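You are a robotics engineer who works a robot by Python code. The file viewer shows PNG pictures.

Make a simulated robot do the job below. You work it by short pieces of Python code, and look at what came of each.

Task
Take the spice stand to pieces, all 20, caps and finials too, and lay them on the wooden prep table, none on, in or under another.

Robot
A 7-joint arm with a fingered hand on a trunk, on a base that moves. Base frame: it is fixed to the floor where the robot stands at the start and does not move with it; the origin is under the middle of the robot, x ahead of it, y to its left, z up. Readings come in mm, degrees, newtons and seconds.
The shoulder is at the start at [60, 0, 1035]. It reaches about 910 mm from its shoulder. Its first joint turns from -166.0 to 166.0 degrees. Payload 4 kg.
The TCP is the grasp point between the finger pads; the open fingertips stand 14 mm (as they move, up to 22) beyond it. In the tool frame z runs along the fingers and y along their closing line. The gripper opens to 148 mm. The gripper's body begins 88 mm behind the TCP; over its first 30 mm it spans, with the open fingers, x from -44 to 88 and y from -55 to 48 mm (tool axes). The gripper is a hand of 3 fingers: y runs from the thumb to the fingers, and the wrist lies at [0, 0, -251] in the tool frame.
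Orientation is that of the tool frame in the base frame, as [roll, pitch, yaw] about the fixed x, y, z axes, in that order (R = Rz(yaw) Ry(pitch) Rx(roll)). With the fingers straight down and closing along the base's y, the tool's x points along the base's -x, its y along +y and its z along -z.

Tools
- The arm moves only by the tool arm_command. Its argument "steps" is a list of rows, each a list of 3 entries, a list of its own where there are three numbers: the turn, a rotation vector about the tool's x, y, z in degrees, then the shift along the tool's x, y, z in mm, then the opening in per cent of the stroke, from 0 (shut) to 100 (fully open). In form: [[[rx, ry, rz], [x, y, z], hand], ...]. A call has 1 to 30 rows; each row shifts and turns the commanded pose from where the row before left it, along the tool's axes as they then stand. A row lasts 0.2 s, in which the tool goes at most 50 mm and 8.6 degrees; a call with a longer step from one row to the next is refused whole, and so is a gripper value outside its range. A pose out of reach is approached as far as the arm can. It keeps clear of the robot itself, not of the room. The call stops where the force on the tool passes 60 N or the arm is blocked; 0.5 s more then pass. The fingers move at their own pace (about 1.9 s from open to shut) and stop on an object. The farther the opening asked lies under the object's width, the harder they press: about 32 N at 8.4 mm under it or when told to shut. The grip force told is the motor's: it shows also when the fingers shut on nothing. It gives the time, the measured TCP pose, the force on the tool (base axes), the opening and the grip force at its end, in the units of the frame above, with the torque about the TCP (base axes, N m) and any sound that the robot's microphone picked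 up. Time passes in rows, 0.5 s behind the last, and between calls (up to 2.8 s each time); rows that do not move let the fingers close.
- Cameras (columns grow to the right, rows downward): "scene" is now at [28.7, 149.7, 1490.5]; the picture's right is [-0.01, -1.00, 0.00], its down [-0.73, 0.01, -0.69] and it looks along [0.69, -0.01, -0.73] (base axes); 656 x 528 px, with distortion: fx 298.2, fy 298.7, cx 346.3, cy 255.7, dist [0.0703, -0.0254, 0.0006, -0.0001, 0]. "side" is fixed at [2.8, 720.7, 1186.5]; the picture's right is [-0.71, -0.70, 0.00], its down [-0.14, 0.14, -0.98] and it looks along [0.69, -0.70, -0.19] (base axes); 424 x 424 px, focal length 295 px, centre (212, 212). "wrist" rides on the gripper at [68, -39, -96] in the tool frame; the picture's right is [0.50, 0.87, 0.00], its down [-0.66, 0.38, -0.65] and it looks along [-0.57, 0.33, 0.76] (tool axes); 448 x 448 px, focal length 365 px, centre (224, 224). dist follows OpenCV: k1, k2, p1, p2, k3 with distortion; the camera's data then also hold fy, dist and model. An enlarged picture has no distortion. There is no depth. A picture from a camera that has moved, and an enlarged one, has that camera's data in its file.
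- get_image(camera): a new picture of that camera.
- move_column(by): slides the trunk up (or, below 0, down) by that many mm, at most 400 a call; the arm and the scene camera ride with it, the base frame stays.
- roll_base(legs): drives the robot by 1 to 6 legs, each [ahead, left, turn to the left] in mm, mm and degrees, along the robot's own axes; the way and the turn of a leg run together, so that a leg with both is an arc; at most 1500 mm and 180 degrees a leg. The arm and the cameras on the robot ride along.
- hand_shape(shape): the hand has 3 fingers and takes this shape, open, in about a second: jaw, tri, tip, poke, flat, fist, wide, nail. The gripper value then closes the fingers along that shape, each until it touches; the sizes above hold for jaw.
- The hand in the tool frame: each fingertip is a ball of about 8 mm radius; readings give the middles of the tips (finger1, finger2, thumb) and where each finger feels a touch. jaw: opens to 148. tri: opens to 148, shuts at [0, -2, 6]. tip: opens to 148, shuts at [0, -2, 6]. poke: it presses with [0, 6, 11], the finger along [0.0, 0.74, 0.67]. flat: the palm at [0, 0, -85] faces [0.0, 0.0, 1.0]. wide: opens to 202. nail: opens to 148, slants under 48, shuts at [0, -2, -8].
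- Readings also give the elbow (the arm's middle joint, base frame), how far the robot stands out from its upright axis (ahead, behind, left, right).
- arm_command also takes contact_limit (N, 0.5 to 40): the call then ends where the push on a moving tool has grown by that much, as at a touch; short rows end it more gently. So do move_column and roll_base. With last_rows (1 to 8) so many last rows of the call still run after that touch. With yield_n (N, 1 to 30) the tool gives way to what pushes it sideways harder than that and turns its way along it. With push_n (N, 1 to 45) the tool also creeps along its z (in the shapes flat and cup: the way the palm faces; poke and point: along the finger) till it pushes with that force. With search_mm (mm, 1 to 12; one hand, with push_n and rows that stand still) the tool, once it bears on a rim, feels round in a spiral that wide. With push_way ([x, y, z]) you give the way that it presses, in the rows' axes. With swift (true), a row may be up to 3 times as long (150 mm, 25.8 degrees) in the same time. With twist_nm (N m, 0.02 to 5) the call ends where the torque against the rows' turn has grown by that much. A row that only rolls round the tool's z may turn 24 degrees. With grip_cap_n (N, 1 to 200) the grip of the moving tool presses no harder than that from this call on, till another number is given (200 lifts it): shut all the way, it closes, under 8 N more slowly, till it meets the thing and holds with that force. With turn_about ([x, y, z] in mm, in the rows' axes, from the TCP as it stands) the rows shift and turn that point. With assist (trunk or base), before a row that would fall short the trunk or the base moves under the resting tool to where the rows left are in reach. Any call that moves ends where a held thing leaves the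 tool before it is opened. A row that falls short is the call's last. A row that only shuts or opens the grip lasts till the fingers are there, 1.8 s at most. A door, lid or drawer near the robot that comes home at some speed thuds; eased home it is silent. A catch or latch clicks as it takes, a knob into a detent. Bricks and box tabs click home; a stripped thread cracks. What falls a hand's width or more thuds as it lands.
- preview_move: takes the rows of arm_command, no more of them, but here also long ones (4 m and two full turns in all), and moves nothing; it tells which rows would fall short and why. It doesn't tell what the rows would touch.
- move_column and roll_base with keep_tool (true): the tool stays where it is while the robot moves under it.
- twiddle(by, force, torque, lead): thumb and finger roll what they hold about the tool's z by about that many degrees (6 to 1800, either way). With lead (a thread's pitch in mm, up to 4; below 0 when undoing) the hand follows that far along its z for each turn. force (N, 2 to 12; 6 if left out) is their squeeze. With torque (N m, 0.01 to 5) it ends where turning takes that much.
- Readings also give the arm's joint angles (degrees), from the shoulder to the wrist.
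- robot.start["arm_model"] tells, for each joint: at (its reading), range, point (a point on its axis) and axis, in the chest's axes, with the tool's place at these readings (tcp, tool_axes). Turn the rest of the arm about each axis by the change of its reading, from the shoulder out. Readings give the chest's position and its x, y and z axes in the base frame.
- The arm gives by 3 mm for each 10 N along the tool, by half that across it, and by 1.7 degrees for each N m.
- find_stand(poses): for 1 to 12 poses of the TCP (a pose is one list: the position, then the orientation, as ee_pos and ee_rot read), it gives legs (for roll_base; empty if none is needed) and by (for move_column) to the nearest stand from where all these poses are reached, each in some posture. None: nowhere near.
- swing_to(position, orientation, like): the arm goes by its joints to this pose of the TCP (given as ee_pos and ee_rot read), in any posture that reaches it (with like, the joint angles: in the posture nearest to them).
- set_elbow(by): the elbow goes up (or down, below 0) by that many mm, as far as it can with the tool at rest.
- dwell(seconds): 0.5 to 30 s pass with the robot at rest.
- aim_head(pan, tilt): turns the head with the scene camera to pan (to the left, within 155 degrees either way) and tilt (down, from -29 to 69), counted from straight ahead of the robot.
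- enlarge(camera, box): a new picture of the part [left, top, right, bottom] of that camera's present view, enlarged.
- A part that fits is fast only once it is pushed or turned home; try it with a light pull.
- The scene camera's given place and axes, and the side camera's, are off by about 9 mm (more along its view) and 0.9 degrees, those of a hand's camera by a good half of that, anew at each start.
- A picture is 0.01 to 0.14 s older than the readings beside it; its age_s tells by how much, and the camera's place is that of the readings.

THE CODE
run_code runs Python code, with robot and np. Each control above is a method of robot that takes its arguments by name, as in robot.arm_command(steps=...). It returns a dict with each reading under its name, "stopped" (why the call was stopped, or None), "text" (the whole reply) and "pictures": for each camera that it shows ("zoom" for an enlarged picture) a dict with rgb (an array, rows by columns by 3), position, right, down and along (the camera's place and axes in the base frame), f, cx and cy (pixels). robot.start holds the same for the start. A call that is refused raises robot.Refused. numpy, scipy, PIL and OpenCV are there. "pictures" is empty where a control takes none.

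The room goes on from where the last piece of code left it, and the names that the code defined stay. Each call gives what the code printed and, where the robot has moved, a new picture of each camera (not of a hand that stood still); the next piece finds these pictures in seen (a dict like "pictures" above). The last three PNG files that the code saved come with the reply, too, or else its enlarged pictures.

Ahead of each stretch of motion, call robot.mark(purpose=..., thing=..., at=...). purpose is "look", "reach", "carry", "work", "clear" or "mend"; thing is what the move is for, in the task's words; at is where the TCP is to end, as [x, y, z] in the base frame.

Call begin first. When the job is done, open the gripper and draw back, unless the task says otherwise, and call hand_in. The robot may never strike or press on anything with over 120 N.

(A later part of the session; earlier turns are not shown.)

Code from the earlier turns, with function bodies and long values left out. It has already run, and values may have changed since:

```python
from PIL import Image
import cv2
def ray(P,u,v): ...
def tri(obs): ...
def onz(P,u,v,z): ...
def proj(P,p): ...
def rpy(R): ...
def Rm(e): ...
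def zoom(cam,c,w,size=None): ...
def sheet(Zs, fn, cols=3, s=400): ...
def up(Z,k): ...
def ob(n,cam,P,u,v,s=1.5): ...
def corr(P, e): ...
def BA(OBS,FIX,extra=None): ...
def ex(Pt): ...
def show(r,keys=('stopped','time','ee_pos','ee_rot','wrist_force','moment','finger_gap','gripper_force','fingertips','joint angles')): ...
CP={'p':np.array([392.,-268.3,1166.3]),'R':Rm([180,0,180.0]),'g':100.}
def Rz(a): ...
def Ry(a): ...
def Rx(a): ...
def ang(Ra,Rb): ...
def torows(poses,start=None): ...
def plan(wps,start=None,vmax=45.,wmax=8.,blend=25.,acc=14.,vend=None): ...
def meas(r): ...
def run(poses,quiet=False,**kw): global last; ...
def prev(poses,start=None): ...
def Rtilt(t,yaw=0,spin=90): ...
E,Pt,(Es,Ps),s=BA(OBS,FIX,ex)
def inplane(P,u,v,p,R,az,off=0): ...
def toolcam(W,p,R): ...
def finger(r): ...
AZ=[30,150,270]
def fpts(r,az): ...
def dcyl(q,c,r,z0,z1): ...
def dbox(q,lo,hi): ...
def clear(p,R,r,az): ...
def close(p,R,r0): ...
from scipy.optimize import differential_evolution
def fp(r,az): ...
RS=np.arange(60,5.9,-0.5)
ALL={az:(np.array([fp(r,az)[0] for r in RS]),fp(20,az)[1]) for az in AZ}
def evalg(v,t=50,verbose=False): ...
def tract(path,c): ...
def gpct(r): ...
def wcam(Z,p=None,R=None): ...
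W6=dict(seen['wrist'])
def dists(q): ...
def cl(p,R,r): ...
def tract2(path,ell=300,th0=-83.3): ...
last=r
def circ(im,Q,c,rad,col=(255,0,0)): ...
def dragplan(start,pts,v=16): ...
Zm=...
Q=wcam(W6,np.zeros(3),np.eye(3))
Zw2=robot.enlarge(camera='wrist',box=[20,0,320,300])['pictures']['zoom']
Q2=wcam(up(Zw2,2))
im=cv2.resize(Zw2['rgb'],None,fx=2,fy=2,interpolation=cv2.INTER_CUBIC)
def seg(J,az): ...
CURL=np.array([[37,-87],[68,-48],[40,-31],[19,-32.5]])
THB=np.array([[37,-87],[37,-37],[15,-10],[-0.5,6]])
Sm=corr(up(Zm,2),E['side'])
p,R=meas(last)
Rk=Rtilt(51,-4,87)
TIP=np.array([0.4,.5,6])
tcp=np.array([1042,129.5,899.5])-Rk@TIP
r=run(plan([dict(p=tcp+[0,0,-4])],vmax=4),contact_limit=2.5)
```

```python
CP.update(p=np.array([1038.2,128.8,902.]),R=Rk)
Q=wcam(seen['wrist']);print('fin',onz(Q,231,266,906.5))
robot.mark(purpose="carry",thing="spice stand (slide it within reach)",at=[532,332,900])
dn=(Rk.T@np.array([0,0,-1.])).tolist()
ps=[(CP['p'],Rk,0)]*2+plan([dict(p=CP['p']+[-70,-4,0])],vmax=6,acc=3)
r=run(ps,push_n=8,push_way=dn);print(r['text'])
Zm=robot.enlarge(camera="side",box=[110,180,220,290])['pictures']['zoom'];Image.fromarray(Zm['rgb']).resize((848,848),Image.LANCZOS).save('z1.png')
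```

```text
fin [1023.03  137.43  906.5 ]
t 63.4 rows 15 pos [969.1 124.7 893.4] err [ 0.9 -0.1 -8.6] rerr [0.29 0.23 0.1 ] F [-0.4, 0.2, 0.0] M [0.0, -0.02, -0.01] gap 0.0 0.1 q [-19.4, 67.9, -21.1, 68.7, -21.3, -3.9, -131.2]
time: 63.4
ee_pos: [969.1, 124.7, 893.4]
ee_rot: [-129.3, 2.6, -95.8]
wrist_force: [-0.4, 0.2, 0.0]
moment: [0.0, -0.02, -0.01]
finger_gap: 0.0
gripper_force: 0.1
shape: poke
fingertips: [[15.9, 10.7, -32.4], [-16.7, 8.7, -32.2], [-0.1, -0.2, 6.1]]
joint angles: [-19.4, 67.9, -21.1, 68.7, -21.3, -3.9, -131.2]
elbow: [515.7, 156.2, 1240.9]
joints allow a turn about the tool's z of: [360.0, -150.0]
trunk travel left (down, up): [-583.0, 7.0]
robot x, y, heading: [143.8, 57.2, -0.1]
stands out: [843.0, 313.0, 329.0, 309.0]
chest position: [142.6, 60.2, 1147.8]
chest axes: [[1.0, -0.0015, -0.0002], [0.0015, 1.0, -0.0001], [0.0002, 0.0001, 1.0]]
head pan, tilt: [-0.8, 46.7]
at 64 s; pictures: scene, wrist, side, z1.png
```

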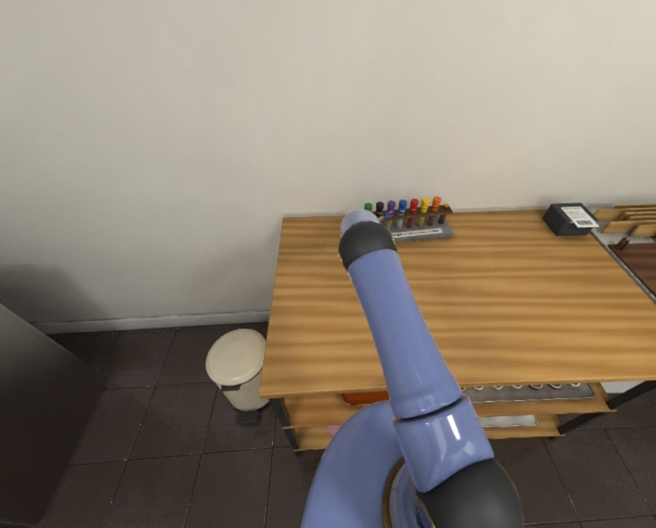

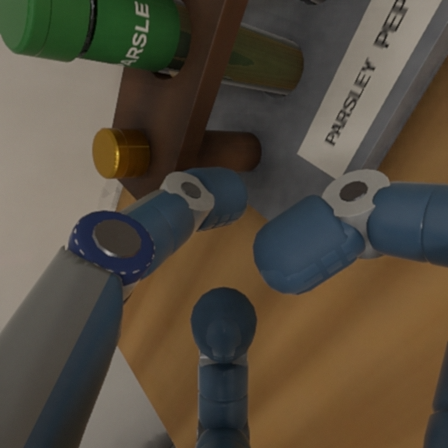

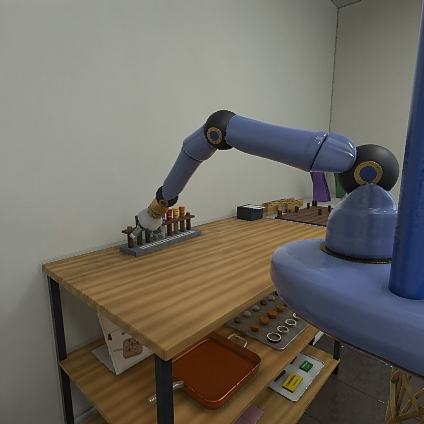

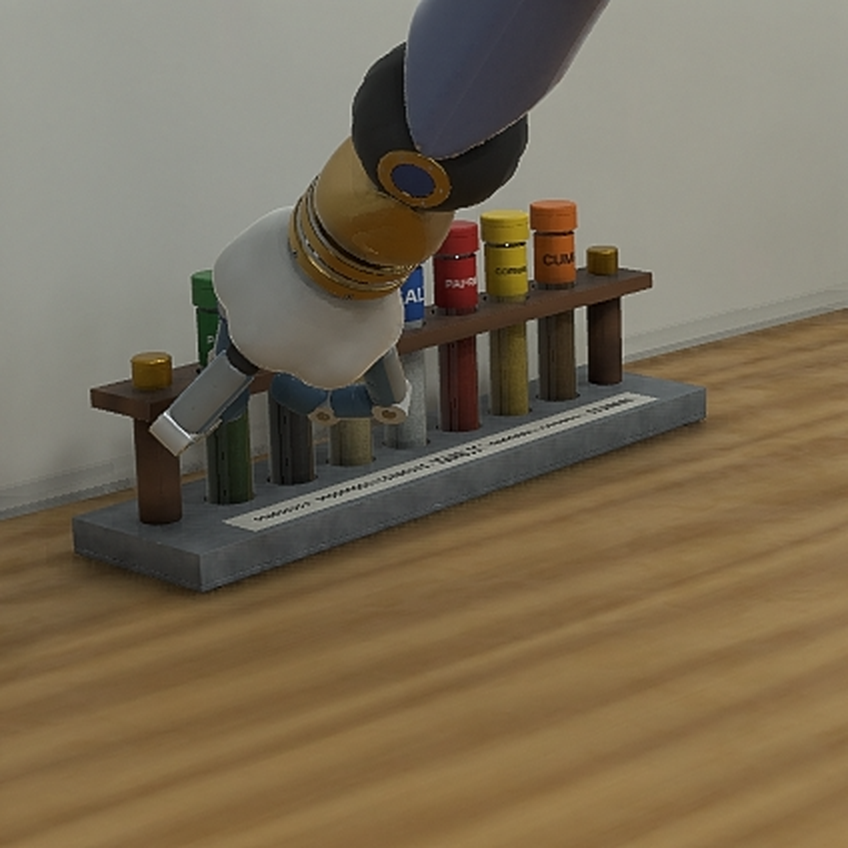

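```python
def dists(q):
    q=q@Rz(7.3)
    return {'fin':dcyl(q,(0,0),10.3,892,906.5),'post':dcyl(q,(0,0),11.2,822,883),'rail':dbox(q,(-24,-366,883),(24,21,892)),
     'base':dbox(q,(-63,-370,801),(37,25,822.5)),'tube':np.minimum(dcyl(q,(0,-45),12.8,822,925),dcyl(q,(0,-45),14.3,924,942))}
def evalv(v,verbose=False):
    x,y,z,spin,yaw,t,r0,el,azm=v;R=Rtilt(t,yaw,spin);p=np.array([x,y,z])
    d=np.array([np.cos(np.radians(el))*np.cos(np.radians(azm)),np.cos(np.radians(el))*np.sin(np.radians(azm)),-np.sin(np.radians(el))])
    m=1e9;res=[]
    for az in AZ:
        q,rad=fp(r0,az);q=q@R.T+p;Q=(q[None]-np.arange(0,72,4)[:,None,None]*d).reshape(-1,3)
        m=min(m,min((w.reshape(-1,len(rad))-rad).min() for w in dists(Q).values()))
        Aq,rad=ALL[az];sel=RS<=r0;Q=Aq[sel]@R.T+p;DD={k:(w.reshape(-1,len(rad))-rad) for k,w in dists(Q.reshape(-1,3)).items()};D={k:w.min(1) for k,w in DD.items()}
        tot=np.min(list(D.values()),0);i=np.argmax(tot<0) if (tot<0).any() else len(tot)-1
        j=DD['fin'][i].argmin()
        res.append((RS[sel][i],{k:round(float(D[k][i]),1) for k in D},Q[i,-1],round(float(np.degrees(np.arctan2(Q[i,j,1],Q[i,j,0])))),round(float(Q[i,j,2]),1),round(float(D['tube'][:i+1].min()),1)))
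    a,b,c=res[0],res[2],res[1] # V = f1 + thumb, bottom f2
    lo,hi=sorted([a[3],b[3]])
    w=np.array([1022,137,0])+p-251*R[:,2]
    reach=np.linalg.norm(w-[203,59,np.clip(w[2],1100,1150)])
    cost=-min(m,5)+0.5*(max(a[1]['fin'],0)+max(b[1]['fin'],0))+0.06*(max(abs(lo+42)-8,0)+max(abs(hi-42)-8,0))+0.5*(max(a[4]-903,0)+max(b[4]-903,0))+0.4*max(4-min(a[5],b[5],c[5]),0)+0.4*max(reach-656,0)
    if verbose: print(np.round(v,1),'clear',round(m,1),'reach',round(reach));[print('  ',a_) for a_ in res]
    return cost
for seed in (0,1,2):
    o=differential_evolution(evalv,[(-10,15),(-10,10),(875,900),(5,55),(-35,0),(46,68),(30,60),(10,70),(-50,20)],seed=seed,maxiter=60,popsize=12,polish=False)
    print(o.fun);evalv(o.x,True)
```

```text
6.569999999999999
[ -1.4   8.9 899.5   7.6 -29.4  67.9  58.4  46.5 -20.9] clear 5.0 reach 656
   (np.float64(25.5), {'fin': 10.7, 'post': -0.2, 'rail': -0.4, 'base': 43.2, 'tube': 43.0}, array([  0.5 ,  18.97, 875.39]), 88, 875.4, 43.0)
   (np.float64(16.0), {'fin': -0.4, 'post': 18.7, 'rail': 9.0, 'base': 78.5, 'tube': 36.5}, array([ 12.42,  12.3 , 908.97]), 45, 909.0, 36.5)
   (np.float64(25.5), {'fin': -0.0, 'post': 10.7, 'rail': 0.3, 'base': 69.8, 'tube': 10.4}, array([ -7.82, -16.52, 900.33]), -115, 900.3, 3.9)
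6.69
[ -1.3   9.1 899.4   7.4 -29.4  67.8  59.3  32.7 -21.3] clear 5.1 reach 656
   (np.float64(25.5), {'fin': 10.9, 'post': 0.1, 'rail': -0.4, 'base': 43.3, 'tube': 43.4}, array([  0.64,  19.32, 875.37]), 88, 875.4, 43.4)
   (np.float64(16.0), {'fin': -0.2, 'post': 18.7, 'rail': 8.9, 'base': 78.4, 'tube': 36.8}, array([ 12.54,  12.52, 908.94]), 45, 908.9, 36.8)
   (np.float64(25.5), {'fin': -0.3, 'post': 10.5, 'rail': 0.2, 'base': 69.7, 'tube': 10.6}, array([ -7.76, -16.22, 900.21]), -116, 900.2, 4.0)
6.6499999999999995
[ -1.2   9.  899.6   7.9 -29.3  67.9  57.3  35.7 -11. ] clear 5.0 reach 656
   (np.float64(25.5), {'fin': 10.7, 'post': -0.2, 'rail': -0.4, 'base': 43.2, 'tube': 43.0}, array([  0.54,  18.98, 875.41]), 88, 875.4, 43.0)
   (np.float64(16.0), {'fin': -0.2, 'post': 18.8, 'rail': 9.0, 'base': 78.5, 'tube': 36.7}, array([ 12.57,  12.49, 908.99]), 45, 909.0, 36.7)
   (np.float64(25.5), {'fin': -0.2, 'post': 10.8, 'rail': 0.5, 'base': 70.0, 'tube': 10.4}, array([ -7.61, -16.42, 900.53]), -115, 900.5, 3.7)
at 64 s; pictures: none, as the robot has not moved
```

```python
import inspect
def evalv(v,verbose=False):
    x,y,z,spin,yaw,t,r0,el,azm=v;R=Rtilt(t,yaw,spin);p=np.array([x,y,z])
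    d=np.array([np.cos(np.radians(el))*np.cos(np.radians(azm)),np.cos(np.radians(el))*np.sin(np.radians(azm)),-np.sin(np.radians(el))])
    m=1e9;res=[]
    for az in AZ:
        q,rad=fp(r0,az);q=q@R.T+p;Q=(q[None]-np.arange(0,72,4)[:,None,None]*d).reshape(-1,3)
        m=min(m,min((w.reshape(-1,len(rad))-rad).min() for w in dists(Q).values()))
        Aq,rad=ALL[az];sel=RS<=r0;Q=Aq[sel]@R.T+p;DD={k:(w.reshape(-1,len(rad))-rad) for k,w in dists(Q.reshape(-1,3)).items()};D={k:w.min(1) for k,w in DD.items()}
        tot=np.min(list(D.values()),0);i=np.argmax(tot<0) if (tot<0).any() else len(tot)-1
        j=DD['fin'][i].argmin()
        res.append((RS[sel][i],{k:round(float(D[k][i]),1) for k in D},Q[i,-1],round(float(np.degrees(np.arctan2(Q[i,j,1],Q[i,j,0])))),round(float(Q[i,j,2]),1),round(float(D['tube'][:i+1].min()),1)))
    a,b,c=res[1],res[2],res[0]
    lo,hi=sorted([a[3],b[3]])
    w=np.array([1022,137,0])+p-251*R[:,2]
    reach=np.linalg.norm(w-[203,59,np.clip(w[2],1100,1150)])
    cost=-min(m,5)+0.5*(max(a[1]['fin'],0)+max(b[1]['fin'],0))+0.06*(max(abs(lo+42)-8,0)+max(abs(hi-42)-8,0))+0.5*(max(a[4]-903,0)+max(b[4]-903,0))+0.4*max(4-min(a[5],b[5],c[5]),0)+0.4*max(reach-656,0)
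    if verbose: print(np.round(v,1),'clear',round(m,1),'reach',round(reach));[print('  ',a_) for a_ in res]
    return cost
for seed in (0,1,2):
    o=differential_evolution(evalv,[(-10,15),(-10,10),(875,905),(5,55),(-35,0),(46,72),(25,60),(10,70),(-50,20)],seed=seed,maxiter=70,popsize=12,polish=False)
    print(o.fun);evalv(o.x,True)
```

```text
-0.7599999999999776
[ -4.3  10.  898.5  20.8 -26.7  57.2  32.9  18.4 -31.3] clear 5.0 reach 656
   (np.float64(25.0), {'fin': 12.0, 'post': 0.7, 'rail': -0.2, 'base': 44.0, 'tube': 43.1}, array([ -9.89,  17.3 , 874.51]), 120, 874.5, 43.1)
   (np.float64(14.0), {'fin': -0.4, 'post': 12.8, 'rail': 2.7, 'base': 72.2, 'tube': 39.2}, array([  9.4 ,  15.27, 902.7 ]), 58, 902.7, 39.2)
   (np.float64(26.5), {'fin': -0.4, 'post': 13.2, 'rail': 3.2, 'base': 72.7, 'tube': 9.6}, array([ -6.33, -16.69, 903.17]), -111, 903.2, 5.4)
-0.6132082954728301
[ -5.2   9.7 898.7  21.5 -26.1  55.2  32.6  11.1 -23.9] clear 5.0 reach 656
   (np.float64(26.0), {'fin': 13.0, 'post': 2.1, 'rail': -0.1, 'base': 43.6, 'tube': 43.8}, array([-12.26,  17.4 , 874.13]), 125, 874.1, 43.8)
   (np.float64(15.0), {'fin': -0.1, 'post': 13.1, 'rail': 2.9, 'base': 72.4, 'tube': 39.6}, array([  9.18,  15.67, 902.91]), 60, 902.9, 39.6)
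   (np.float64(26.0), {'fin': -0.4, 'post': 13.1, 'rail': 3.1, 'base': 72.6, 'tube': 9.8}, array([ -6.55, -16.63, 903.06]), -111, 903.1, 5.1)
-0.48340131387498797
[ -4.6   9.5 898.2  20.7 -26.9  58.   33.6  19.  -39.8] clear 4.7 reach 655
   (np.float64(24.5), {'fin': 11.6, 'post': -0.0, 'rail': -0.2, 'base': 44.0, 'tube': 42.3}, array([ -9.7 ,  16.52, 874.48]), 120, 874.5, 42.3)
   (np.float64(15.0), {'fin': -0.2, 'post': 13.2, 'rail': 3.0, 'base': 72.5, 'tube': 39.2}, array([  9.68,  15.28, 903.04]), 58, 903.0, 39.2)
   (np.float64(26.0), {'fin': -0.3, 'post': 12.9, 'rail': 2.8, 'base': 72.3, 'tube': 9.8}, array([ -6.72, -16.69, 902.8 ]), -112, 902.8, 4.7)
at 64 s; pictures: none, as the robot has not moved
```

```python
def evalv(v,verbose=False):
    x,y,z,spin,yaw,t,r0,el,azm=v;R=Rtilt(t,yaw,spin);p=np.array([x,y,z])
    d=np.array([np.cos(np.radians(el))*np.cos(np.radians(azm)),np.cos(np.radians(el))*np.sin(np.radians(azm)),-np.sin(np.radians(el))])
    m=1e9;res=[]
    for az in AZ:
        q,rad=fp(r0,az);q=q@R.T+p;Q=(q[None]-np.arange(0,72,4)[:,None,None]*d).reshape(-1,3)
        m=min(m,min((w.reshape(-1,len(rad))-rad).min() for w in dists(Q).values()))
        Aq,rad=ALL[az];sel=RS<=r0;Q=Aq[sel]@R.T+p;DD={k:(w.reshape(-1,len(rad))-rad) for k,w in dists(Q.reshape(-1,3)).items()};D={k:w.min(1) for k,w in DD.items()}
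        tot=np.min(list(D.values()),0);i=np.argmax(tot<0) if (tot<0).any() else len(tot)-1
        j=DD['fin'][i].argmin()
        res.append((RS[sel][i],{k:round(float(D[k][i]),1) for k in D},Q[i,-1],round(float(np.degrees(np.arctan2(Q[i,j,1],Q[i,j,0])))),round(float(Q[i,j,2]),1),round(float(D['tube'][:i+1].min()),1)))
    a,b,c=res[1],res[2],res[0]
    lo,hi=b[3],a[3]
    w=np.array([1022,137,0])+p-251*R[:,2]
    reach=np.linalg.norm(w-[203,59,1147])
    cost=-min(m,5)+0.8*(max(a[1]['fin'],0)+max(b[1]['fin'],0))+0.2*(max(abs(lo+40)-10,0)+max(abs(hi-35)-10,0))+0.8*(max(a[4]-906,0)+max(b[4]-906,0))+0.4*max(3-min(a[5],b[5],c[5]),0)+0.4*max(reach-657,0)
    if verbose: print(np.round(v,1),'clear',round(m,1),'reach',round(reach));[print('  ',a_) for a_ in res]
    return cost
for seed in (0,1,2):
    o=differential_evolution(evalv,[(0,20),(-10,8),(890,905),(10,50),(-35,0),(50,78),(35,60),(5,60),(-50,10)],seed=seed,maxiter=70,popsize=12,polish=False)
    print(o.fun);evalv(o.x,True)
```

```text
10.148283767461638
[  0.1   7.8 896.6  12.  -27.8  74.1  59.8  51.1  -5.8] clear 4.4 reach 663
   (np.float64(35.0), {'fin': 22.4, 'post': -0.1, 'rail': 12.1, 'base': 30.3, 'tube': 42.9}, array([  2.15,  18.96, 862.94]), 84, 862.9, 42.9)
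   (np.float64(15.5), {'fin': -0.2, 'post': 16.0, 'rail': 6.0, 'base': 75.5, 'tube': 37.1}, array([ 12.81,  12.84, 906.02]), 45, 906.0, 37.1)
   (np.float64(25.0), {'fin': -0.4, 'post': 10.2, 'rail': -0.1, 'base': 69.4, 'tube': 8.7}, array([ -4.97, -17.16, 899.94]), -106, 899.9, 0.3)
9.350698425301367
[  0.7   8.  897.6  10.6 -25.9  70.2  35.2  20.6 -14.5] clear 1.6 reach 657
   (np.float64(31.0), {'fin': 17.5, 'post': -0.0, 'rail': 7.0, 'base': 35.9, 'tube': 43.1}, array([  1.35,  19.12, 868.05]), 86, 868.0, 43.1)
   (np.float64(14.5), {'fin': -0.2, 'post': 15.9, 'rail': 5.9, 'base': 75.4, 'tube': 36.7}, array([ 13.25,  12.38, 905.91]), 43, 905.9, 36.7)
   (np.float64(25.5), {'fin': -0.2, 'post': 10.3, 'rail': -0.0, 'base': 69.5, 'tube': 7.7}, array([ -3.74, -17.72, 899.97]), -102, 900.0, 1.6)
9.245005446888241
[  0.5   8.  897.8  10.8 -25.9  69.8  35.2  17.7  -4.7] clear 1.7 reach 657
   (np.float64(31.0), {'fin': 17.3, 'post': -0.1, 'rail': 6.7, 'base': 36.3, 'tube': 43.1}, array([  0.89,  19.12, 868.24]), 87, 868.2, 43.1)
   (np.float64(14.5), {'fin': -0.3, 'post': 16.0, 'rail': 6.0, 'base': 75.5, 'tube': 36.7}, array([ 13.1 ,  12.38, 906.01]), 43, 906.0, 36.7)
   (np.float64(25.5), {'fin': -0.1, 'post': 10.5, 'rail': 0.2, 'base': 69.7, 'tube': 7.8}, array([ -3.92, -17.74, 900.19]), -102, 900.2, 1.7)
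at 64 s; pictures: none, as the robot has not moved
```

```python
from scipy.optimize import linprog
RZ=Rz(7.3)
def sdf(q,lean=0.):
    q=q.copy();q[:,0]+=lean*(q[:,2]-899)   # keeps the finial in place, foot moves back
    q=q@RZ
    return np.array([dcyl(q,(0,0),10.3,892,906.5),dcyl(q,(0,0),11.2,822,883),dbox(q,(-24,-366,883),(24,21,892)),
      dbox(q,(-63,-370,801),(37,25,822.5)),np.minimum(dcyl(q,(0,-45),12.8,822,925),dcyl(q,(0,-45),14.3,924,942))])
PN=['fin','post','rail','base','tube']
RS2=np.arange(60,5.9,-1.);AL2={az:(np.array([fpts(r,az)[0][10:] for r in RS2]),fpts(20,az)[1][10:]-0.7) for az in AZ}
def closure(p,R,r0,lean=0.):
    out=[]
    for az in AZ:
        Aq,rad=AL2[az];sel=RS2<=r0;Q=Aq[sel]@R.T+p
        DD=sdf(Q.reshape(-1,3),lean).reshape(5,-1,len(rad))-rad;tot=DD.min((0,2))
        hit=(tot<0).any();i=np.argmax(tot<0) if hit else len(tot)-1
        cs=[]
        if hit:
            for k in range(5):
                j=DD[k,i].argmin()
                if DD[k,i,j]<0.8:
                    g=sdf(Q[i,j]+np.vstack([np.eye(3),-np.eye(3)])*0.3,lean)[k];n=g[3:]-g[:3];n/=np.linalg.norm(n)+1e-9
                    cs.append((k,Q[i,j]+n*rad[j],n))
        out.append((RS2[sel][i],-R@np.array([np.cos(np.radians(az)),np.sin(np.radians(az)),0]),cs))
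    return out
def pullcap(cl_,dirn,mu=0.45,F0=18):
    cols=[];own=[];mom=[]
    for f,(r_,c_,cs) in enumerate(cl_):
        if not cs or any(k>=3 for k,_,_ in cs): return -5
        for k,pt,n in cs:
            t1=np.cross(n,[0.3,0.5,0.81]);t1/=np.linalg.norm(t1);t2=np.cross(n,t1)
            for a_ in np.arange(8)*np.pi/4:
                e=n+mu*(np.cos(a_)*t1+np.sin(a_)*t2);cols.append(e);own.append(f);mom.append(np.cross(pt-[0,0,822],e))
    C=np.array(cols).T;own=np.array(own);M=np.array(mom).T;n=C.shape[1]
    dv=np.array([-np.cos(np.radians(dirn)),np.sin(np.radians(dirn))])
    Aeq=np.c_[C[:2],-dv];A=[np.r_[C[2],0],np.r_[-C[2],0]];b=[1,5]
    for f in range(3):
        row=np.r_[(cl_[f][1]@C)*(own==f),0];A+=[row,-row];b+=[F0*1.25,-F0*0.75]
    A+=[np.r_[-M[1],-80*np.cos(np.radians(dirn))],np.r_[M[1],0]];b+=[150,300]
    s=linprog(np.r_[np.zeros(n),-1],A_ub=np.array(A),b_ub=b,A_eq=Aeq,b_eq=[0,0],bounds=[(0,60)]*n+[(-20,40)],method='highs')
    return s.x[-1] if s.status==0 else -5
def appr(p,R,r0,el,azm):
    d=np.array([np.cos(np.radians(el))*np.cos(np.radians(azm)),np.cos(np.radians(el))*np.sin(np.radians(azm)),-np.sin(np.radians(el))]);m=1e9
    for az in AZ:
        q,rad=fp(r0,az);q=q@R.T+p;Q=(q[None]-np.arange(0,64,4)[:,None,None]*d).reshape(-1,3)
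        m=min(m,(sdf(Q).reshape(5,-1,len(rad))-rad).min())
    return m
rng=np.random.default_rng(0);import time;t0=time.time();cand=[]
def sample(v):
    x,y,z,spin,yaw,t=v;R=Rtilt(t,yaw,spin);p=np.array([x,y,z])
    if np.linalg.norm(np.array([1022,137,0])+p-251*R[:,2]-[203,59,1147])>659: return None
    best=(-9,)
    for r0 in (28,34,42,52):
        if appr(p,R,r0,90-t,yaw)<-4: continue
        for el in (90-t-15,90-t,90-t+20):
            m=appr(p,R,r0,el,yaw)
            if m>best[0]: best=(m,r0,el)
    if best[0]<2.5: return None
    c0=pullcap(closure(p,R,best[1]),0)
    if c0<10: return (c0-20,best,v)
    cs=[pullcap(closure(p+dp,R,best[1],ln),dr) for dp,ln,dr in (([-2,0,0],0.09,0),([0,2,0],0.09,15),([0,-2,0],0.09,-15),([0,0,2],0.09,0),([0,0,-2],0.05,0),([2,0,0],0,0))]
    return (np.mean([c0]+cs),best,v,np.round([c0]+cs))
lo=np.array([-20,-5,865,0,-32,48]);hi=np.array([10,18,905,120,8,78])
while time.time()-t0<50:
    s_=sample(rng.uniform(lo,hi))
    if s_: cand.append(s_)
cand.sort(key=lambda s:-s[0]);print(len(cand))
for s_ in cand[:12]: print(round(s_[0],1),np.round(s_[1],1),np.round(s_[2],1),s_[3] if len(s_)>3 else '')
```

```text
947
40.0 [ 3.1 42.  10.9] [ 10.    2.2 897.   68.9 -10.8  64.1] [40. 40. 40. 40. 40. 40. 40.]
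40.0 [ 3.1 52.  12.9] [  6.3   7.7 889.8  70.6  -2.7  62.1] [40. 40. 40. 40. 40. 40. 40.]
40.0 [ 3. 42. 14.] [  2.9   9.4 890.6  77.1   1.6  61. ] [40. 40. 40. 40. 40. 40. 40.]
39.8 [11.6 52.  20.1] [  0.5  -0.8 882.3  86.2 -20.8  54.9] [40. 39. 40. 40. 40. 40. 40.]
39.5 [ 3.  42.  44.8] [  9.3   1.4 872.9  72.7 -16.1  65.2] [40. 40. 40. 37. 40. 40. 40.]
39.4 [ 2.6 52.  -0.9] [  7.7   8.7 897.6  77.6 -21.1  75.9] [40. 40. 36. 40. 40. 40. 40.]
39.3 [ 6.3 52.  15.6] [  2.7   8.  879.4  86.4 -15.2  59.4] [40. 40. 35. 40. 40. 40. 40.]
39.3 [ 5.8 42.  10.6] [  3.    5.3 891.2  81.3 -16.   64.4] [37. 40. 39. 39. 40. 40. 40.]
39.1 [ 6.  52.  25.4] [  4.6   2.9 898.7  70.6 -15.3  64.6] [40. 35. 40. 40. 39. 40. 40.]
38.9 [ 8.9 52.  40.1] [  5.1   8.2 871.9  80.4 -10.8  49.9] [40. 33. 39. 40. 40. 40. 40.]
38.9 [ 2.8 42.  14.8] [  8.4   6.  889.7  77.1 -22.3  75.2] [40. 38. 40. 34. 40. 40. 40.]
38.5 [ 2.6 52.   3. ] [  6.6  15.3 887.   84.7 -13.9  72. ] [40. 40. 29. 40. 40. 40. 40.]
at 64 s; pictures: none, as the robot has not moved
```

```python
def desc(v,r0,lean=0.,dp=(0,0,0)):
    x,y,z,spin,yaw,t=v;R=Rtilt(t,yaw,spin);p=np.array([x,y,z])+dp
    return [(int(r_),[(PN[k],int(np.degrees(np.arctan2(pt[1],pt[0]+lean*(pt[2]-899)))),int(pt[2]),int(np.degrees(np.arcsin(-n[2])))) for k,pt,n in cs]) for r_,c_,cs in closure(p,R,r0,lean)]
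for s_ in cand[:12]: print(np.round(s_[2],0),round(s_[1][0],1),desc(s_[2],s_[1][1]))
print()
def obj(w):
    v=w[:6];r0=round(w[6]);x,y,z,spin,yaw,t=v;R=Rtilt(t,yaw,spin);p=np.array([x,y,z])
    c=0.5*max(np.linalg.norm(np.array([1022,137,0])+p-251*R[:,2]-[203,59,1147])-657,0)
    c-=min(appr(p,R,r0,w[7],yaw),6)
    cl_=closure(p,R,r0)
    def near(f,k,target):
        Aq,rad=AL2[AZ[f]];q=Aq[np.argmin(abs(RS2-cl_[f][0]))]@R.T+p;D=sdf(q)-rad;j=D[k].argmin()
        return max(D[k,j],0),np.degrees(np.arctan2(q[j,1],q[j,0])),q[-1,2],D
    d0,a0,_,D0=near(0,1,0);d1,a1,_,D1=near(1,1,0);d2,a2,zt,D2=near(2,0,0)
    c+=1.0*(d0+d1)+0.7*max(d2-1,0)+0.12*max((a1-a0)-180,0)+0.08*max(abs(a2+5)-12,0)+0.7*max(zt-901,0)+0.5*max(3-D0[2].min(),0)+0.5*max(3-D1[2].min(),0)+0.5*max(3-D0[4].min(),0)+0.03*max(abs(a0+a1)-40,0)
    return c
for seed in (0,1):
    o=differential_evolution(obj,[(-8,10),(-5,12),(868,888),(65,105),(-28,5),(48,72),(36,58),(10,60)],seed=seed,maxiter=45,popsize=10,polish=False)
    w=o.x;print(round(o.fun,1),np.round(w,1),'clear',appr(w[:3],Rtilt(w[5],w[4],w[3]),round(w[6]),w[7],w[4]));print('  ',desc(w[:6],round(w[6])));print('  ',desc(w[:6],round(w[6]),0.09))
```

```text
[ 10.   2. 897.  69. -11.  64.] 3.1 [(35, [('post', -91, 869, 0)]), (30, [('rail', 49, 890, 0)]), (12, [('fin', -16, 906, 25)])]
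[  6.   8. 890.  71.  -3.  62.] 3.1 [(40, [('post', -102, 860, 0)]), (22, [('rail', 61, 883, 0)]), (20, [('fin', -3, 905, 44)])]
[  3.   9. 891.  77.   2.  61.] 3.0 [(37, [('post', -100, 865, 0)]), (20, [('rail', 75, 883, -3)]), (21, [('fin', 15, 906, 38)])]
[  1.  -1. 882.  86. -21.  55.] 11.6 [(21, [('post', -114, 869, 0)]), (21, [('post', 68, 871, 0)]), (27, [('fin', -29, 906, 20)])]
[  9.   1. 873.  73. -16.  65.] 3.0 [(32, [('post', -93, 848, 0)]), (9, [('post', 37, 869, 0)]), (33, [('fin', -44, 906, 42), ('rail', -28, 891, 89)])]
[  8.   9. 898.  78. -21.  76.] 2.6 [(39, [('post', -100, 870, 0)]), (26, [('rail', 47, 888, 0)]), (16, [('fin', 7, 906, 41)])]
[  3.   8. 879.  86. -15.  59.] 6.3 [(31, [('post', -115, 861, 0)]), (11, [('post', 64, 872, 0)]), (30, [('fin', 6, 906, 26)])]
[  3.   5. 891.  81. -16.  64.] 5.8 [(31, [('post', -110, 871, 0)]), (27, [('rail', 62, 883, -26)]), (23, [('fin', -7, 906, 46)])]
[  5.   3. 899.  71. -15.  65.] 6.0 [(34, [('post', -111, 872, 0), ('rail', -143, 883, -69)]), (29, [('rail', 54, 891, 0)]), (17, [('fin', -21, 906, 36)])]
[  5.   8. 872.  80. -11.  50.] 8.9 [(34, [('post', -119, 851, 0)]), (9, [('post', 60, 865, 0)]), (36, [('rail', -8, 891, 26)])]
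[  8.   6. 890.  77. -22.  75.] 2.8 [(36, [('post', -96, 864, 0)]), (29, [('rail', 48, 883, -24)]), (23, [('fin', -9, 906, 48)])]
[  7.  15. 887.  85. -14.  72.] 2.6 [(42, [('post', -100, 862, 0)]), (16, [('rail', 57, 883, -37)]), (19, [('fin', 45, 906, 30)])]

-6.0 [ -0.2  -2.9 874.2  97.1 -19.5  59.1  55.3  30.3] clear 7.7837040816183105
   [(16, [('post', -100, 865, 0)]), (26, [('post', 77, 857, 0)]), (35, [('fin', -12, 906, 34)])]
   [(16, [('post', -109, 866, -1)]), (27, [('post', 89, 857, 0)]), (34, [('fin', -11, 905, 30)])]
-6.0 [  1.7   1.7 874.2  90.5 -18.   58.4  55.4  30.9] clear 6.9094347113796495
   [(23, [('post', -107, 861, 0)]), (19, [('post', 68, 862, 0)]), (34, [('fin', -9, 906, 27), ('rail', -12, 892, 89)])]
   [(22, [('post', -116, 862, -2)]), (20, [('post', 79, 862, 0)]), (33, [('fin', -8, 905, 45), ('rail', -12, 891, 89)])]
at 64 s; pictures: none, as the robot has not moved
```

```python
CP.update(p=meas(last)[0],R=Rk,g=0)
Rg=Rtilt(58.4,-18,90.5);ag=np.array([np.cos(np.radians(31))*np.cos(np.radians(-18)),np.cos(np.radians(31))*np.sin(np.radians(-18)),-np.sin(np.radians(31))])
post=np.array([1022.,137,0]);og=np.array([1.7,1.7,874.5])
robot.mark(purpose="mend",thing="left post of the spice stand (grip it)",at=(post+og).tolist())
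r=run(plan([dict(p=post+og-70*ag,R=Rg)]))
r=robot.hand_shape(shape="jaw");last=r;CP['g']=100;print(r['ee_pos'])
def overlay(Z,cs,fn,k=2,p=None,R=None):
    Q=wcam(up(Z,k),p,R);im=cv2.resize(Z['rgb'],None,fx=k,fy=k,interpolation=cv2.INTER_CUBIC)
    for c_,rr in cs: circ(im,Q,c_,rr)
    Image.fromarray(im).save(fn);return Q
q=proj(wcam(robot.get_image(camera='wrist')['pictures']['wrist']),[1022,137,860]);print(q)
Zw=zoom('wrist',(np.clip(q[0],130,318),np.clip(q[1],130,318)),260)
Q=overlay(Zw,[((1022,137,906.5),10.3),((1022,137,892),10.3),((1022,137,822.5),11.2)],'z1.png')
```

```text
t 65.0 rows 5 pos [966.9 155.2 910.9] err [ 0.27 -2.04  0.35] rerr [ 0.28  0.12 -0.06] F [-1.1, 0.0, 0.0] M [0.02, 0.01, -0.02] gap 0.0 0.0 q [-40.8, 79.3, -50.2, 66.0, -2.6, 4.5, -114.8]
[966.9, 155.2, 910.9]
[246.92 124.41]
at 66 s; pictures: scene, wrist, side, z1.png
```

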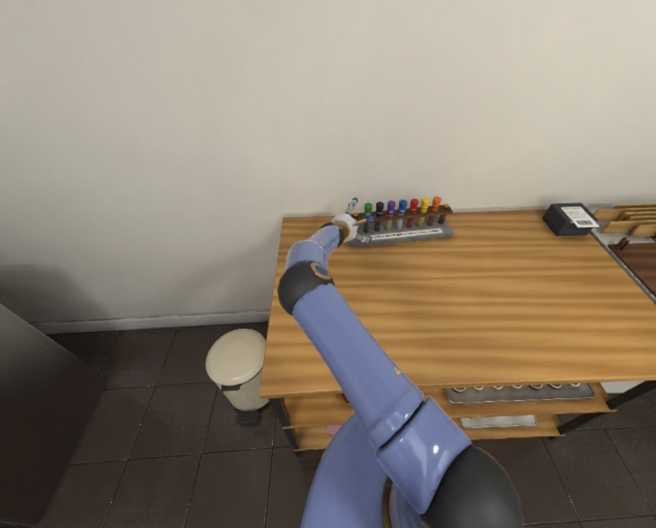

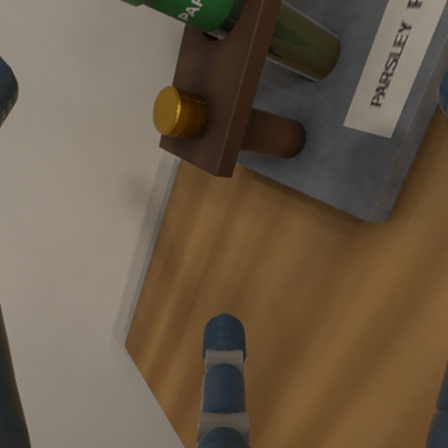

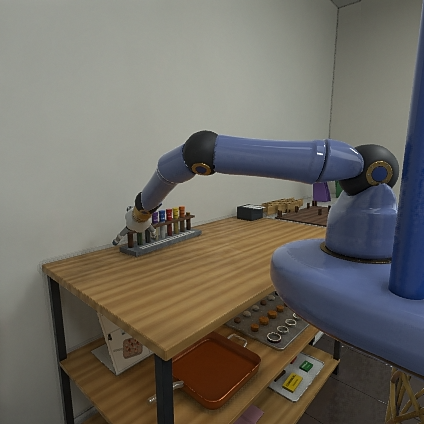

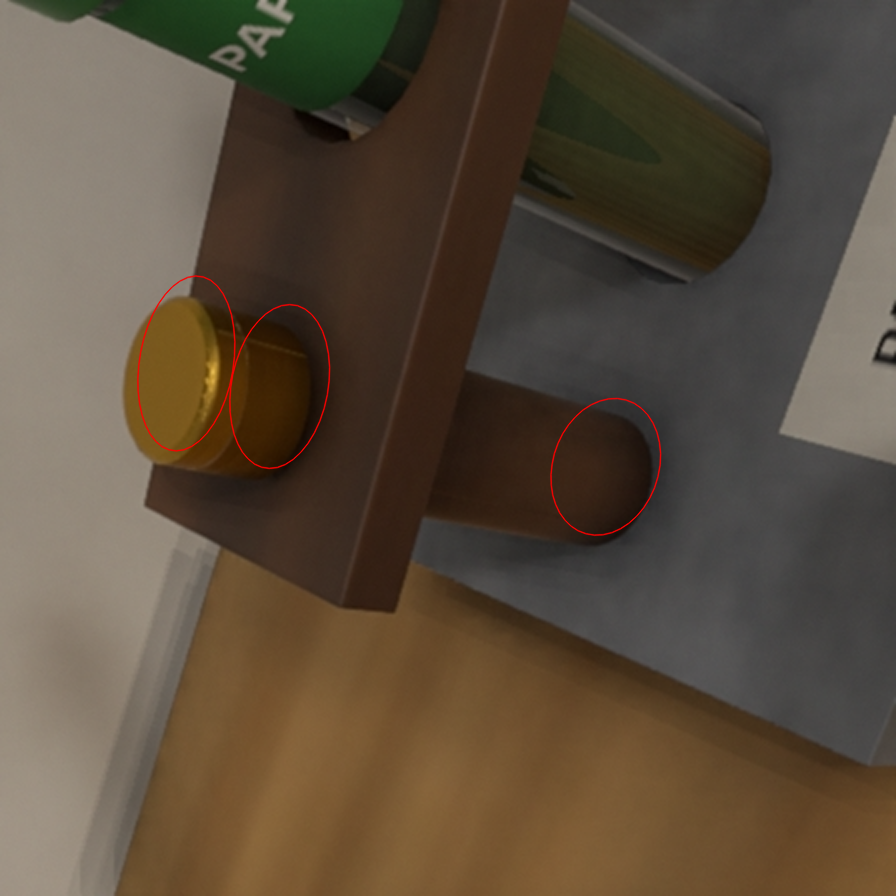

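```python
f=onz(Q,171,381,907.5);b_=onz(Q,599,479,823);print(f,b_)
post=np.r_[(f[:2]+b_[:2])/2,0];tg=post+og+[0.5,0,0.5];print(tg)
CP['g']=gpct(55)
r=run(plan([dict(p=tg-28*ag,g=gpct(55))],vmax=14,acc=6))
r=run(plan([dict(p=tg)],vmax=8),contact_limit=5)
if not r['stopped']:
    r=run([(CP['p'],Rg,0)]);print(r['fingertips'],r.get('touch'),r.get('heard'))
    Wg=robot.get_image(camera='wrist')['pictures']['wrist'];Image.fromarray(Wg['rgb']).save('z2.png')
    robot.mark(purpose="carry",thing="spice stand (slide it within reach)",at=[532,332,875])
    r=run(plan([dict(p=CP['p']+[-25,-3,0])],vmax=5,acc=3),contact_limit=30);print(r['text'])
    Zm=robot.enlarge(camera="side",box=[110,180,220,290])['pictures']['zoom'];Image.fromarray(Zm['rgb']).resize((848,848),Image.LANCZOS).save('z1.png')
```

```text
[1022.04  139.33  907.5 ] [1021.37  138.98  823.  ]
[1023.91  140.86  875.  ]
t 67.4 rows 5 pos [1001.7  149.3  888.3] err [ 0.62  1.03 -1.12] rerr [ 0.05  0.09 -0.06] F [0.3, 0.3, 0.6] M [-0.02, 0.0, 0.03] gap 94.6 0.0 q [-33.4, 85.6, -48.9, 50.2, -3.2, 10.6, -114.5]
t 68.9 rows 4 pos [1022.3  140.4  873.8] err [-1.61 -0.46 -1.2 ] rerr [ 0.09  0.18 -0.16] F [-0.2, 0.5, 0.0] M [-0.03, 0.01, -0.02] gap 94.2 0.1 q [-26.7, 91.1, -47.9, 35.4, -3.6, 16.7, -114.9]
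t 72.5 rows 1 pos [1025.6  140.5  879.7] err [ 1.69 -0.36  4.7 ] rerr [-0.09 -0.71  0.24] F [10.3, -3.6, 10.5] M [-0.06, -0.4, 0.07] gap 30.5 31.5 q [-26.5, 91.2, -48.6, 34.9, -3.7, 16.3, -114.4]
[[12.5, 0.7, 2.4], [-6.9, 0.8, 1.3], [0.1, -20.8, 1.1]] [[11.5, 1.7, -0.4], [-5.0, -0.5, 0.1], [-0.6, -17.6, 3.9]] None
t 74.6 rows 7 pos [1001.9  138.1  881. ] err [2.99 0.24 6.  ] rerr [ 0.02 -1.37  0.64] F [11.4, 0.2, 9.9] M [-0.07, -0.6, 0.22] gap 28.8 31.7 q [-33.6, 87.4, -51.1, 51.4, -3.4, 6.9, -111.9]
time: 74.6
ee_pos: [1001.9, 138.1, 881.0]
ee_rot: [-120.3, 0.0, -107.1]
wrist_force: [11.4, 0.2, 9.9]
moment: [-0.07, -0.6, 0.22]
finger_gap: 28.8
gripper_force: 31.7
shape: jaw
fingertips: [[11.7, 0.2, 2.7], [-7.3, 0.0, 3.3], [0.1, -20.8, 1.1]]
touch: [[10.7, 0.9, 0.1], [-6.6, -0.4, -0.1], [-0.1, -17.6, 2.5]]
joint angles: [-33.6, 87.4, -51.1, 51.4, -3.4, 6.9, -111.9]
elbow: [498.6, 220.4, 1142.2]
joints allow a turn about the tool's z of: [340.0, -100.0]
trunk travel left (down, up): [-583.0, 7.0]
robot x, y, heading: [143.8, 57.2, -0.1]
stands out: [884.0, 313.0, 329.0, 309.0]
chest position: [142.3, 60.0, 1147.8]
chest axes: [[1.0, -0.0014, 0.0], [0.0014, 1.0, 0.0], [0.0, 0.0, 1.0]]
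head pan, tilt: [-0.8, 46.7]
at 75 s; pictures: scene, wrist, side, z2.png, z1.png
```

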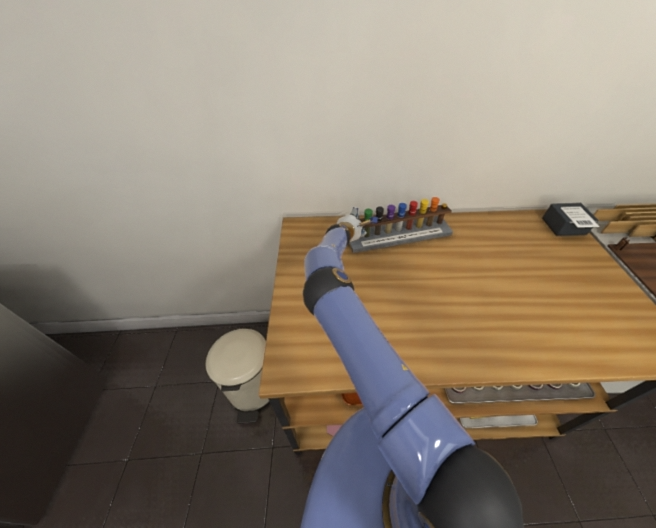

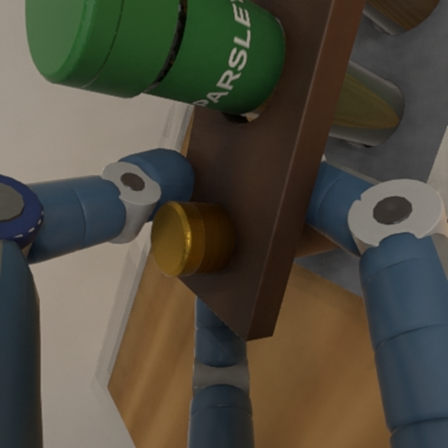

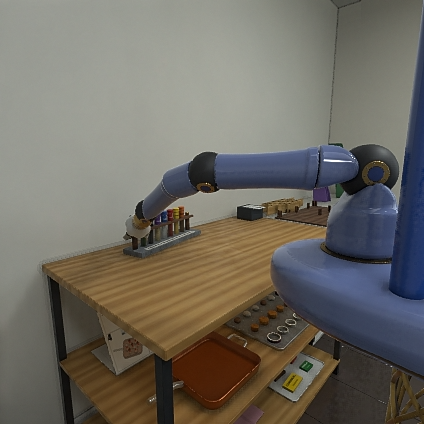

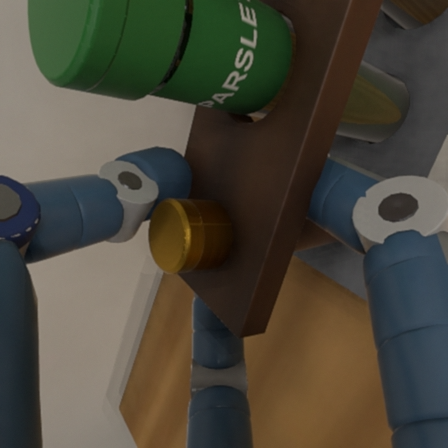

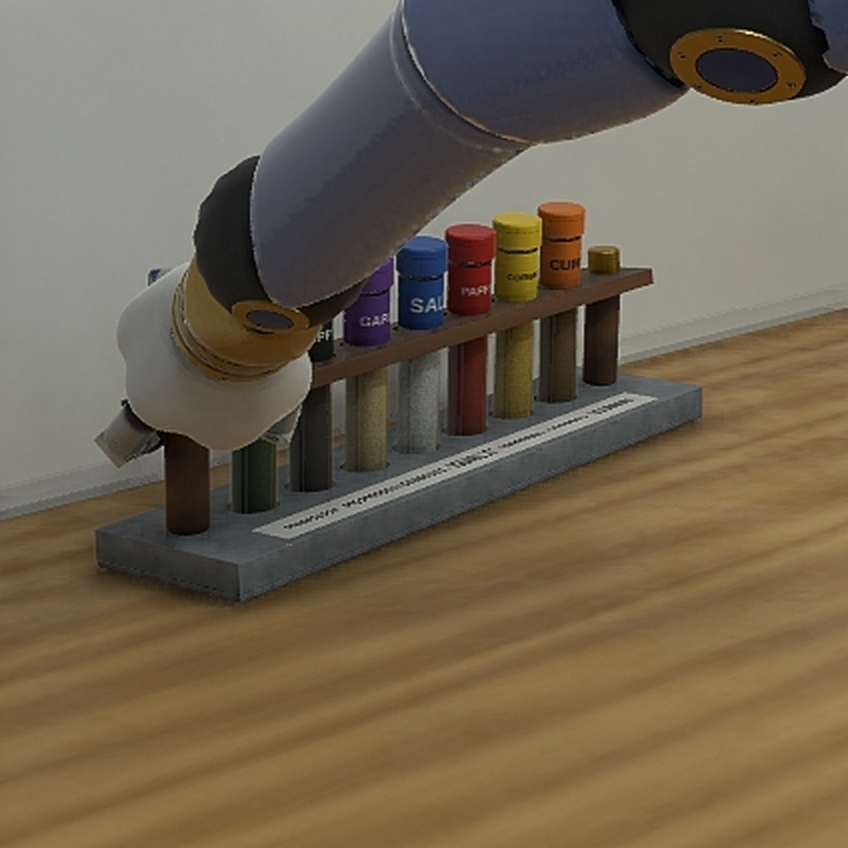

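```python
zd=CP['p'][2]+3.5
r=run(plan([dict(p=[960,137,zd],b=10),dict(p=[850,139,zd])],vmax=11,acc=3));print(r['fingertips'],r.get('touch'),r.get('heard'))
Zm=robot.enlarge(camera="side",box=[110,180,240,310])['pictures']['zoom'];Image.fromarray(Zm['rgb']).resize((848,848),Image.LANCZOS).save('z1.png')
```

```text
t 79.2 rows 17 pos [857.8 135.3 882.2] err [ 7.8 -3.7  3.7] rerr [ 0.   -1.78  1.34] F [20.3, -6.4, 8.5] M [-0.16, -0.92, 0.72] gap 27.7 31.7 q [-57.7, 80.3, -56.4, 98.1, 4.2, -16.9, -110.6]
[[12.4, -0.1, 3.0], [-1.7, 2.5, 1.1], [-0.4, -20.3, 1.2]] [[15.1, 2.4, -2.7], [-1.3, 2.5, -2.1], [-0.2, -15.1, 3.9]] None
at 79 s; pictures: scene, wrist, side, z1.png
```

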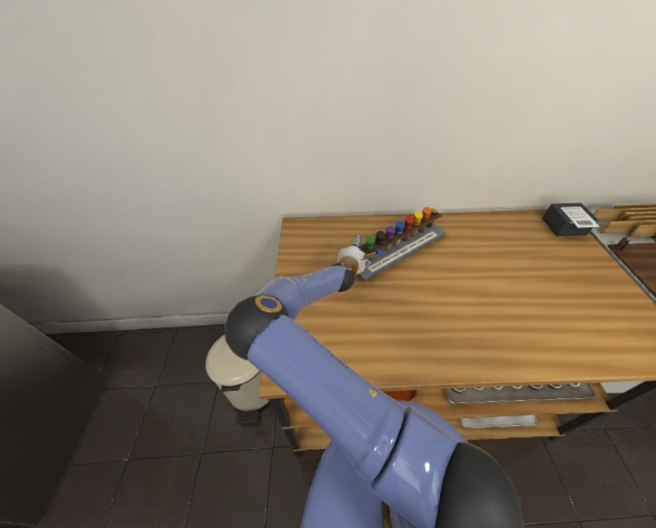

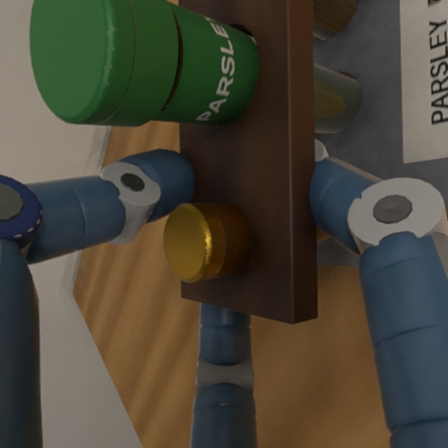

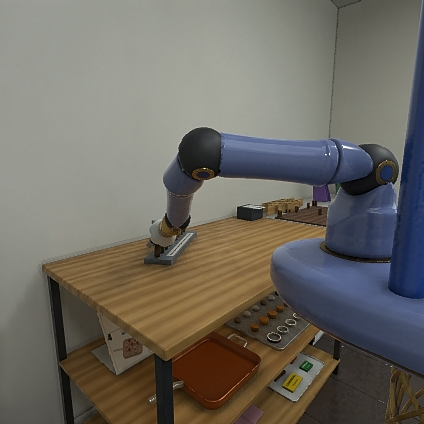

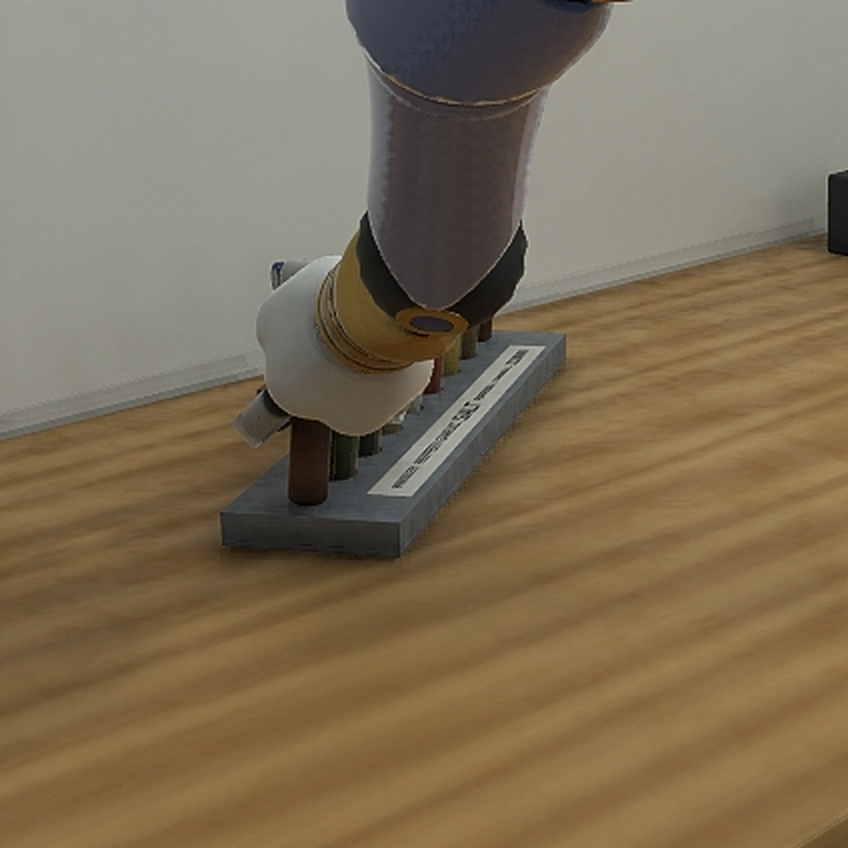

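```python
Sm=corr(up(Zm,2),E['side']);fl=onz(Sm,399,523,822);fr=onz(Sm,567,335,822);print(fl,fr,np.degrees(np.arctan2(*(fr-fl)[1::-1])))
zd=CP['p'][2]+2
rest=[dict(p=[700,143,zd],R=Rtilt(58.4,-11,90.5),b=50),dict(p=[616,152,zd],R=Rtilt(58.4,-16,90.5),b=70),dict(p=[532,332,zd],R=Rtilt(58.4,-36,90.5))]
prev(plan(rest,vmax=20))
r=run(plan(rest[:1],vmax=11,acc=3));print(r['fingertips'],r.get('touch'),r.get('heard'))
Zm=robot.enlarge(camera="side",box=[130,190,280,340])['pictures']['zoom'];Image.fromarray(Zm['rgb']).resize((848,848),Image.LANCZOS).save('z1.png')
Zs=zoom('scene',(385,265),140);Image.fromarray(Zs['rgb']).save('z2.png')
```

```text
[789.71 114.26 822.  ] [1005.68 -209.29  822.  ] -56.27629660607524
23 every row is in reach
fingertips at the last pose, as now bent (base frame): [[525.0, 318.0, 880.0], [531.0, 332.0, 879.0], [539.0, 324.0, 898.0]]
t 82.9 rows 17 pos [706.9 142.2 883.2] err [ 6.9 -0.8  2.7] rerr [ 0.03 -1.73  1.65] F [18.7, -2.8, 3.0] M [-0.16, -1.02, 0.75] gap 27.9 32.2 q [-74.7, 77.2, -54.0, 130.5, 8.7, -39.7, -111.0]
[[13.8, 1.1, 2.9], [-1.2, 3.0, 1.1], [-0.5, -18.2, 1.0]] [[15.5, 2.9, -2.2], [0.2, 3.4, -2.9], [0.5, -16.1, 3.2]] None
at 83 s; pictures: scene, wrist, side, z1.png, z2.png
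```

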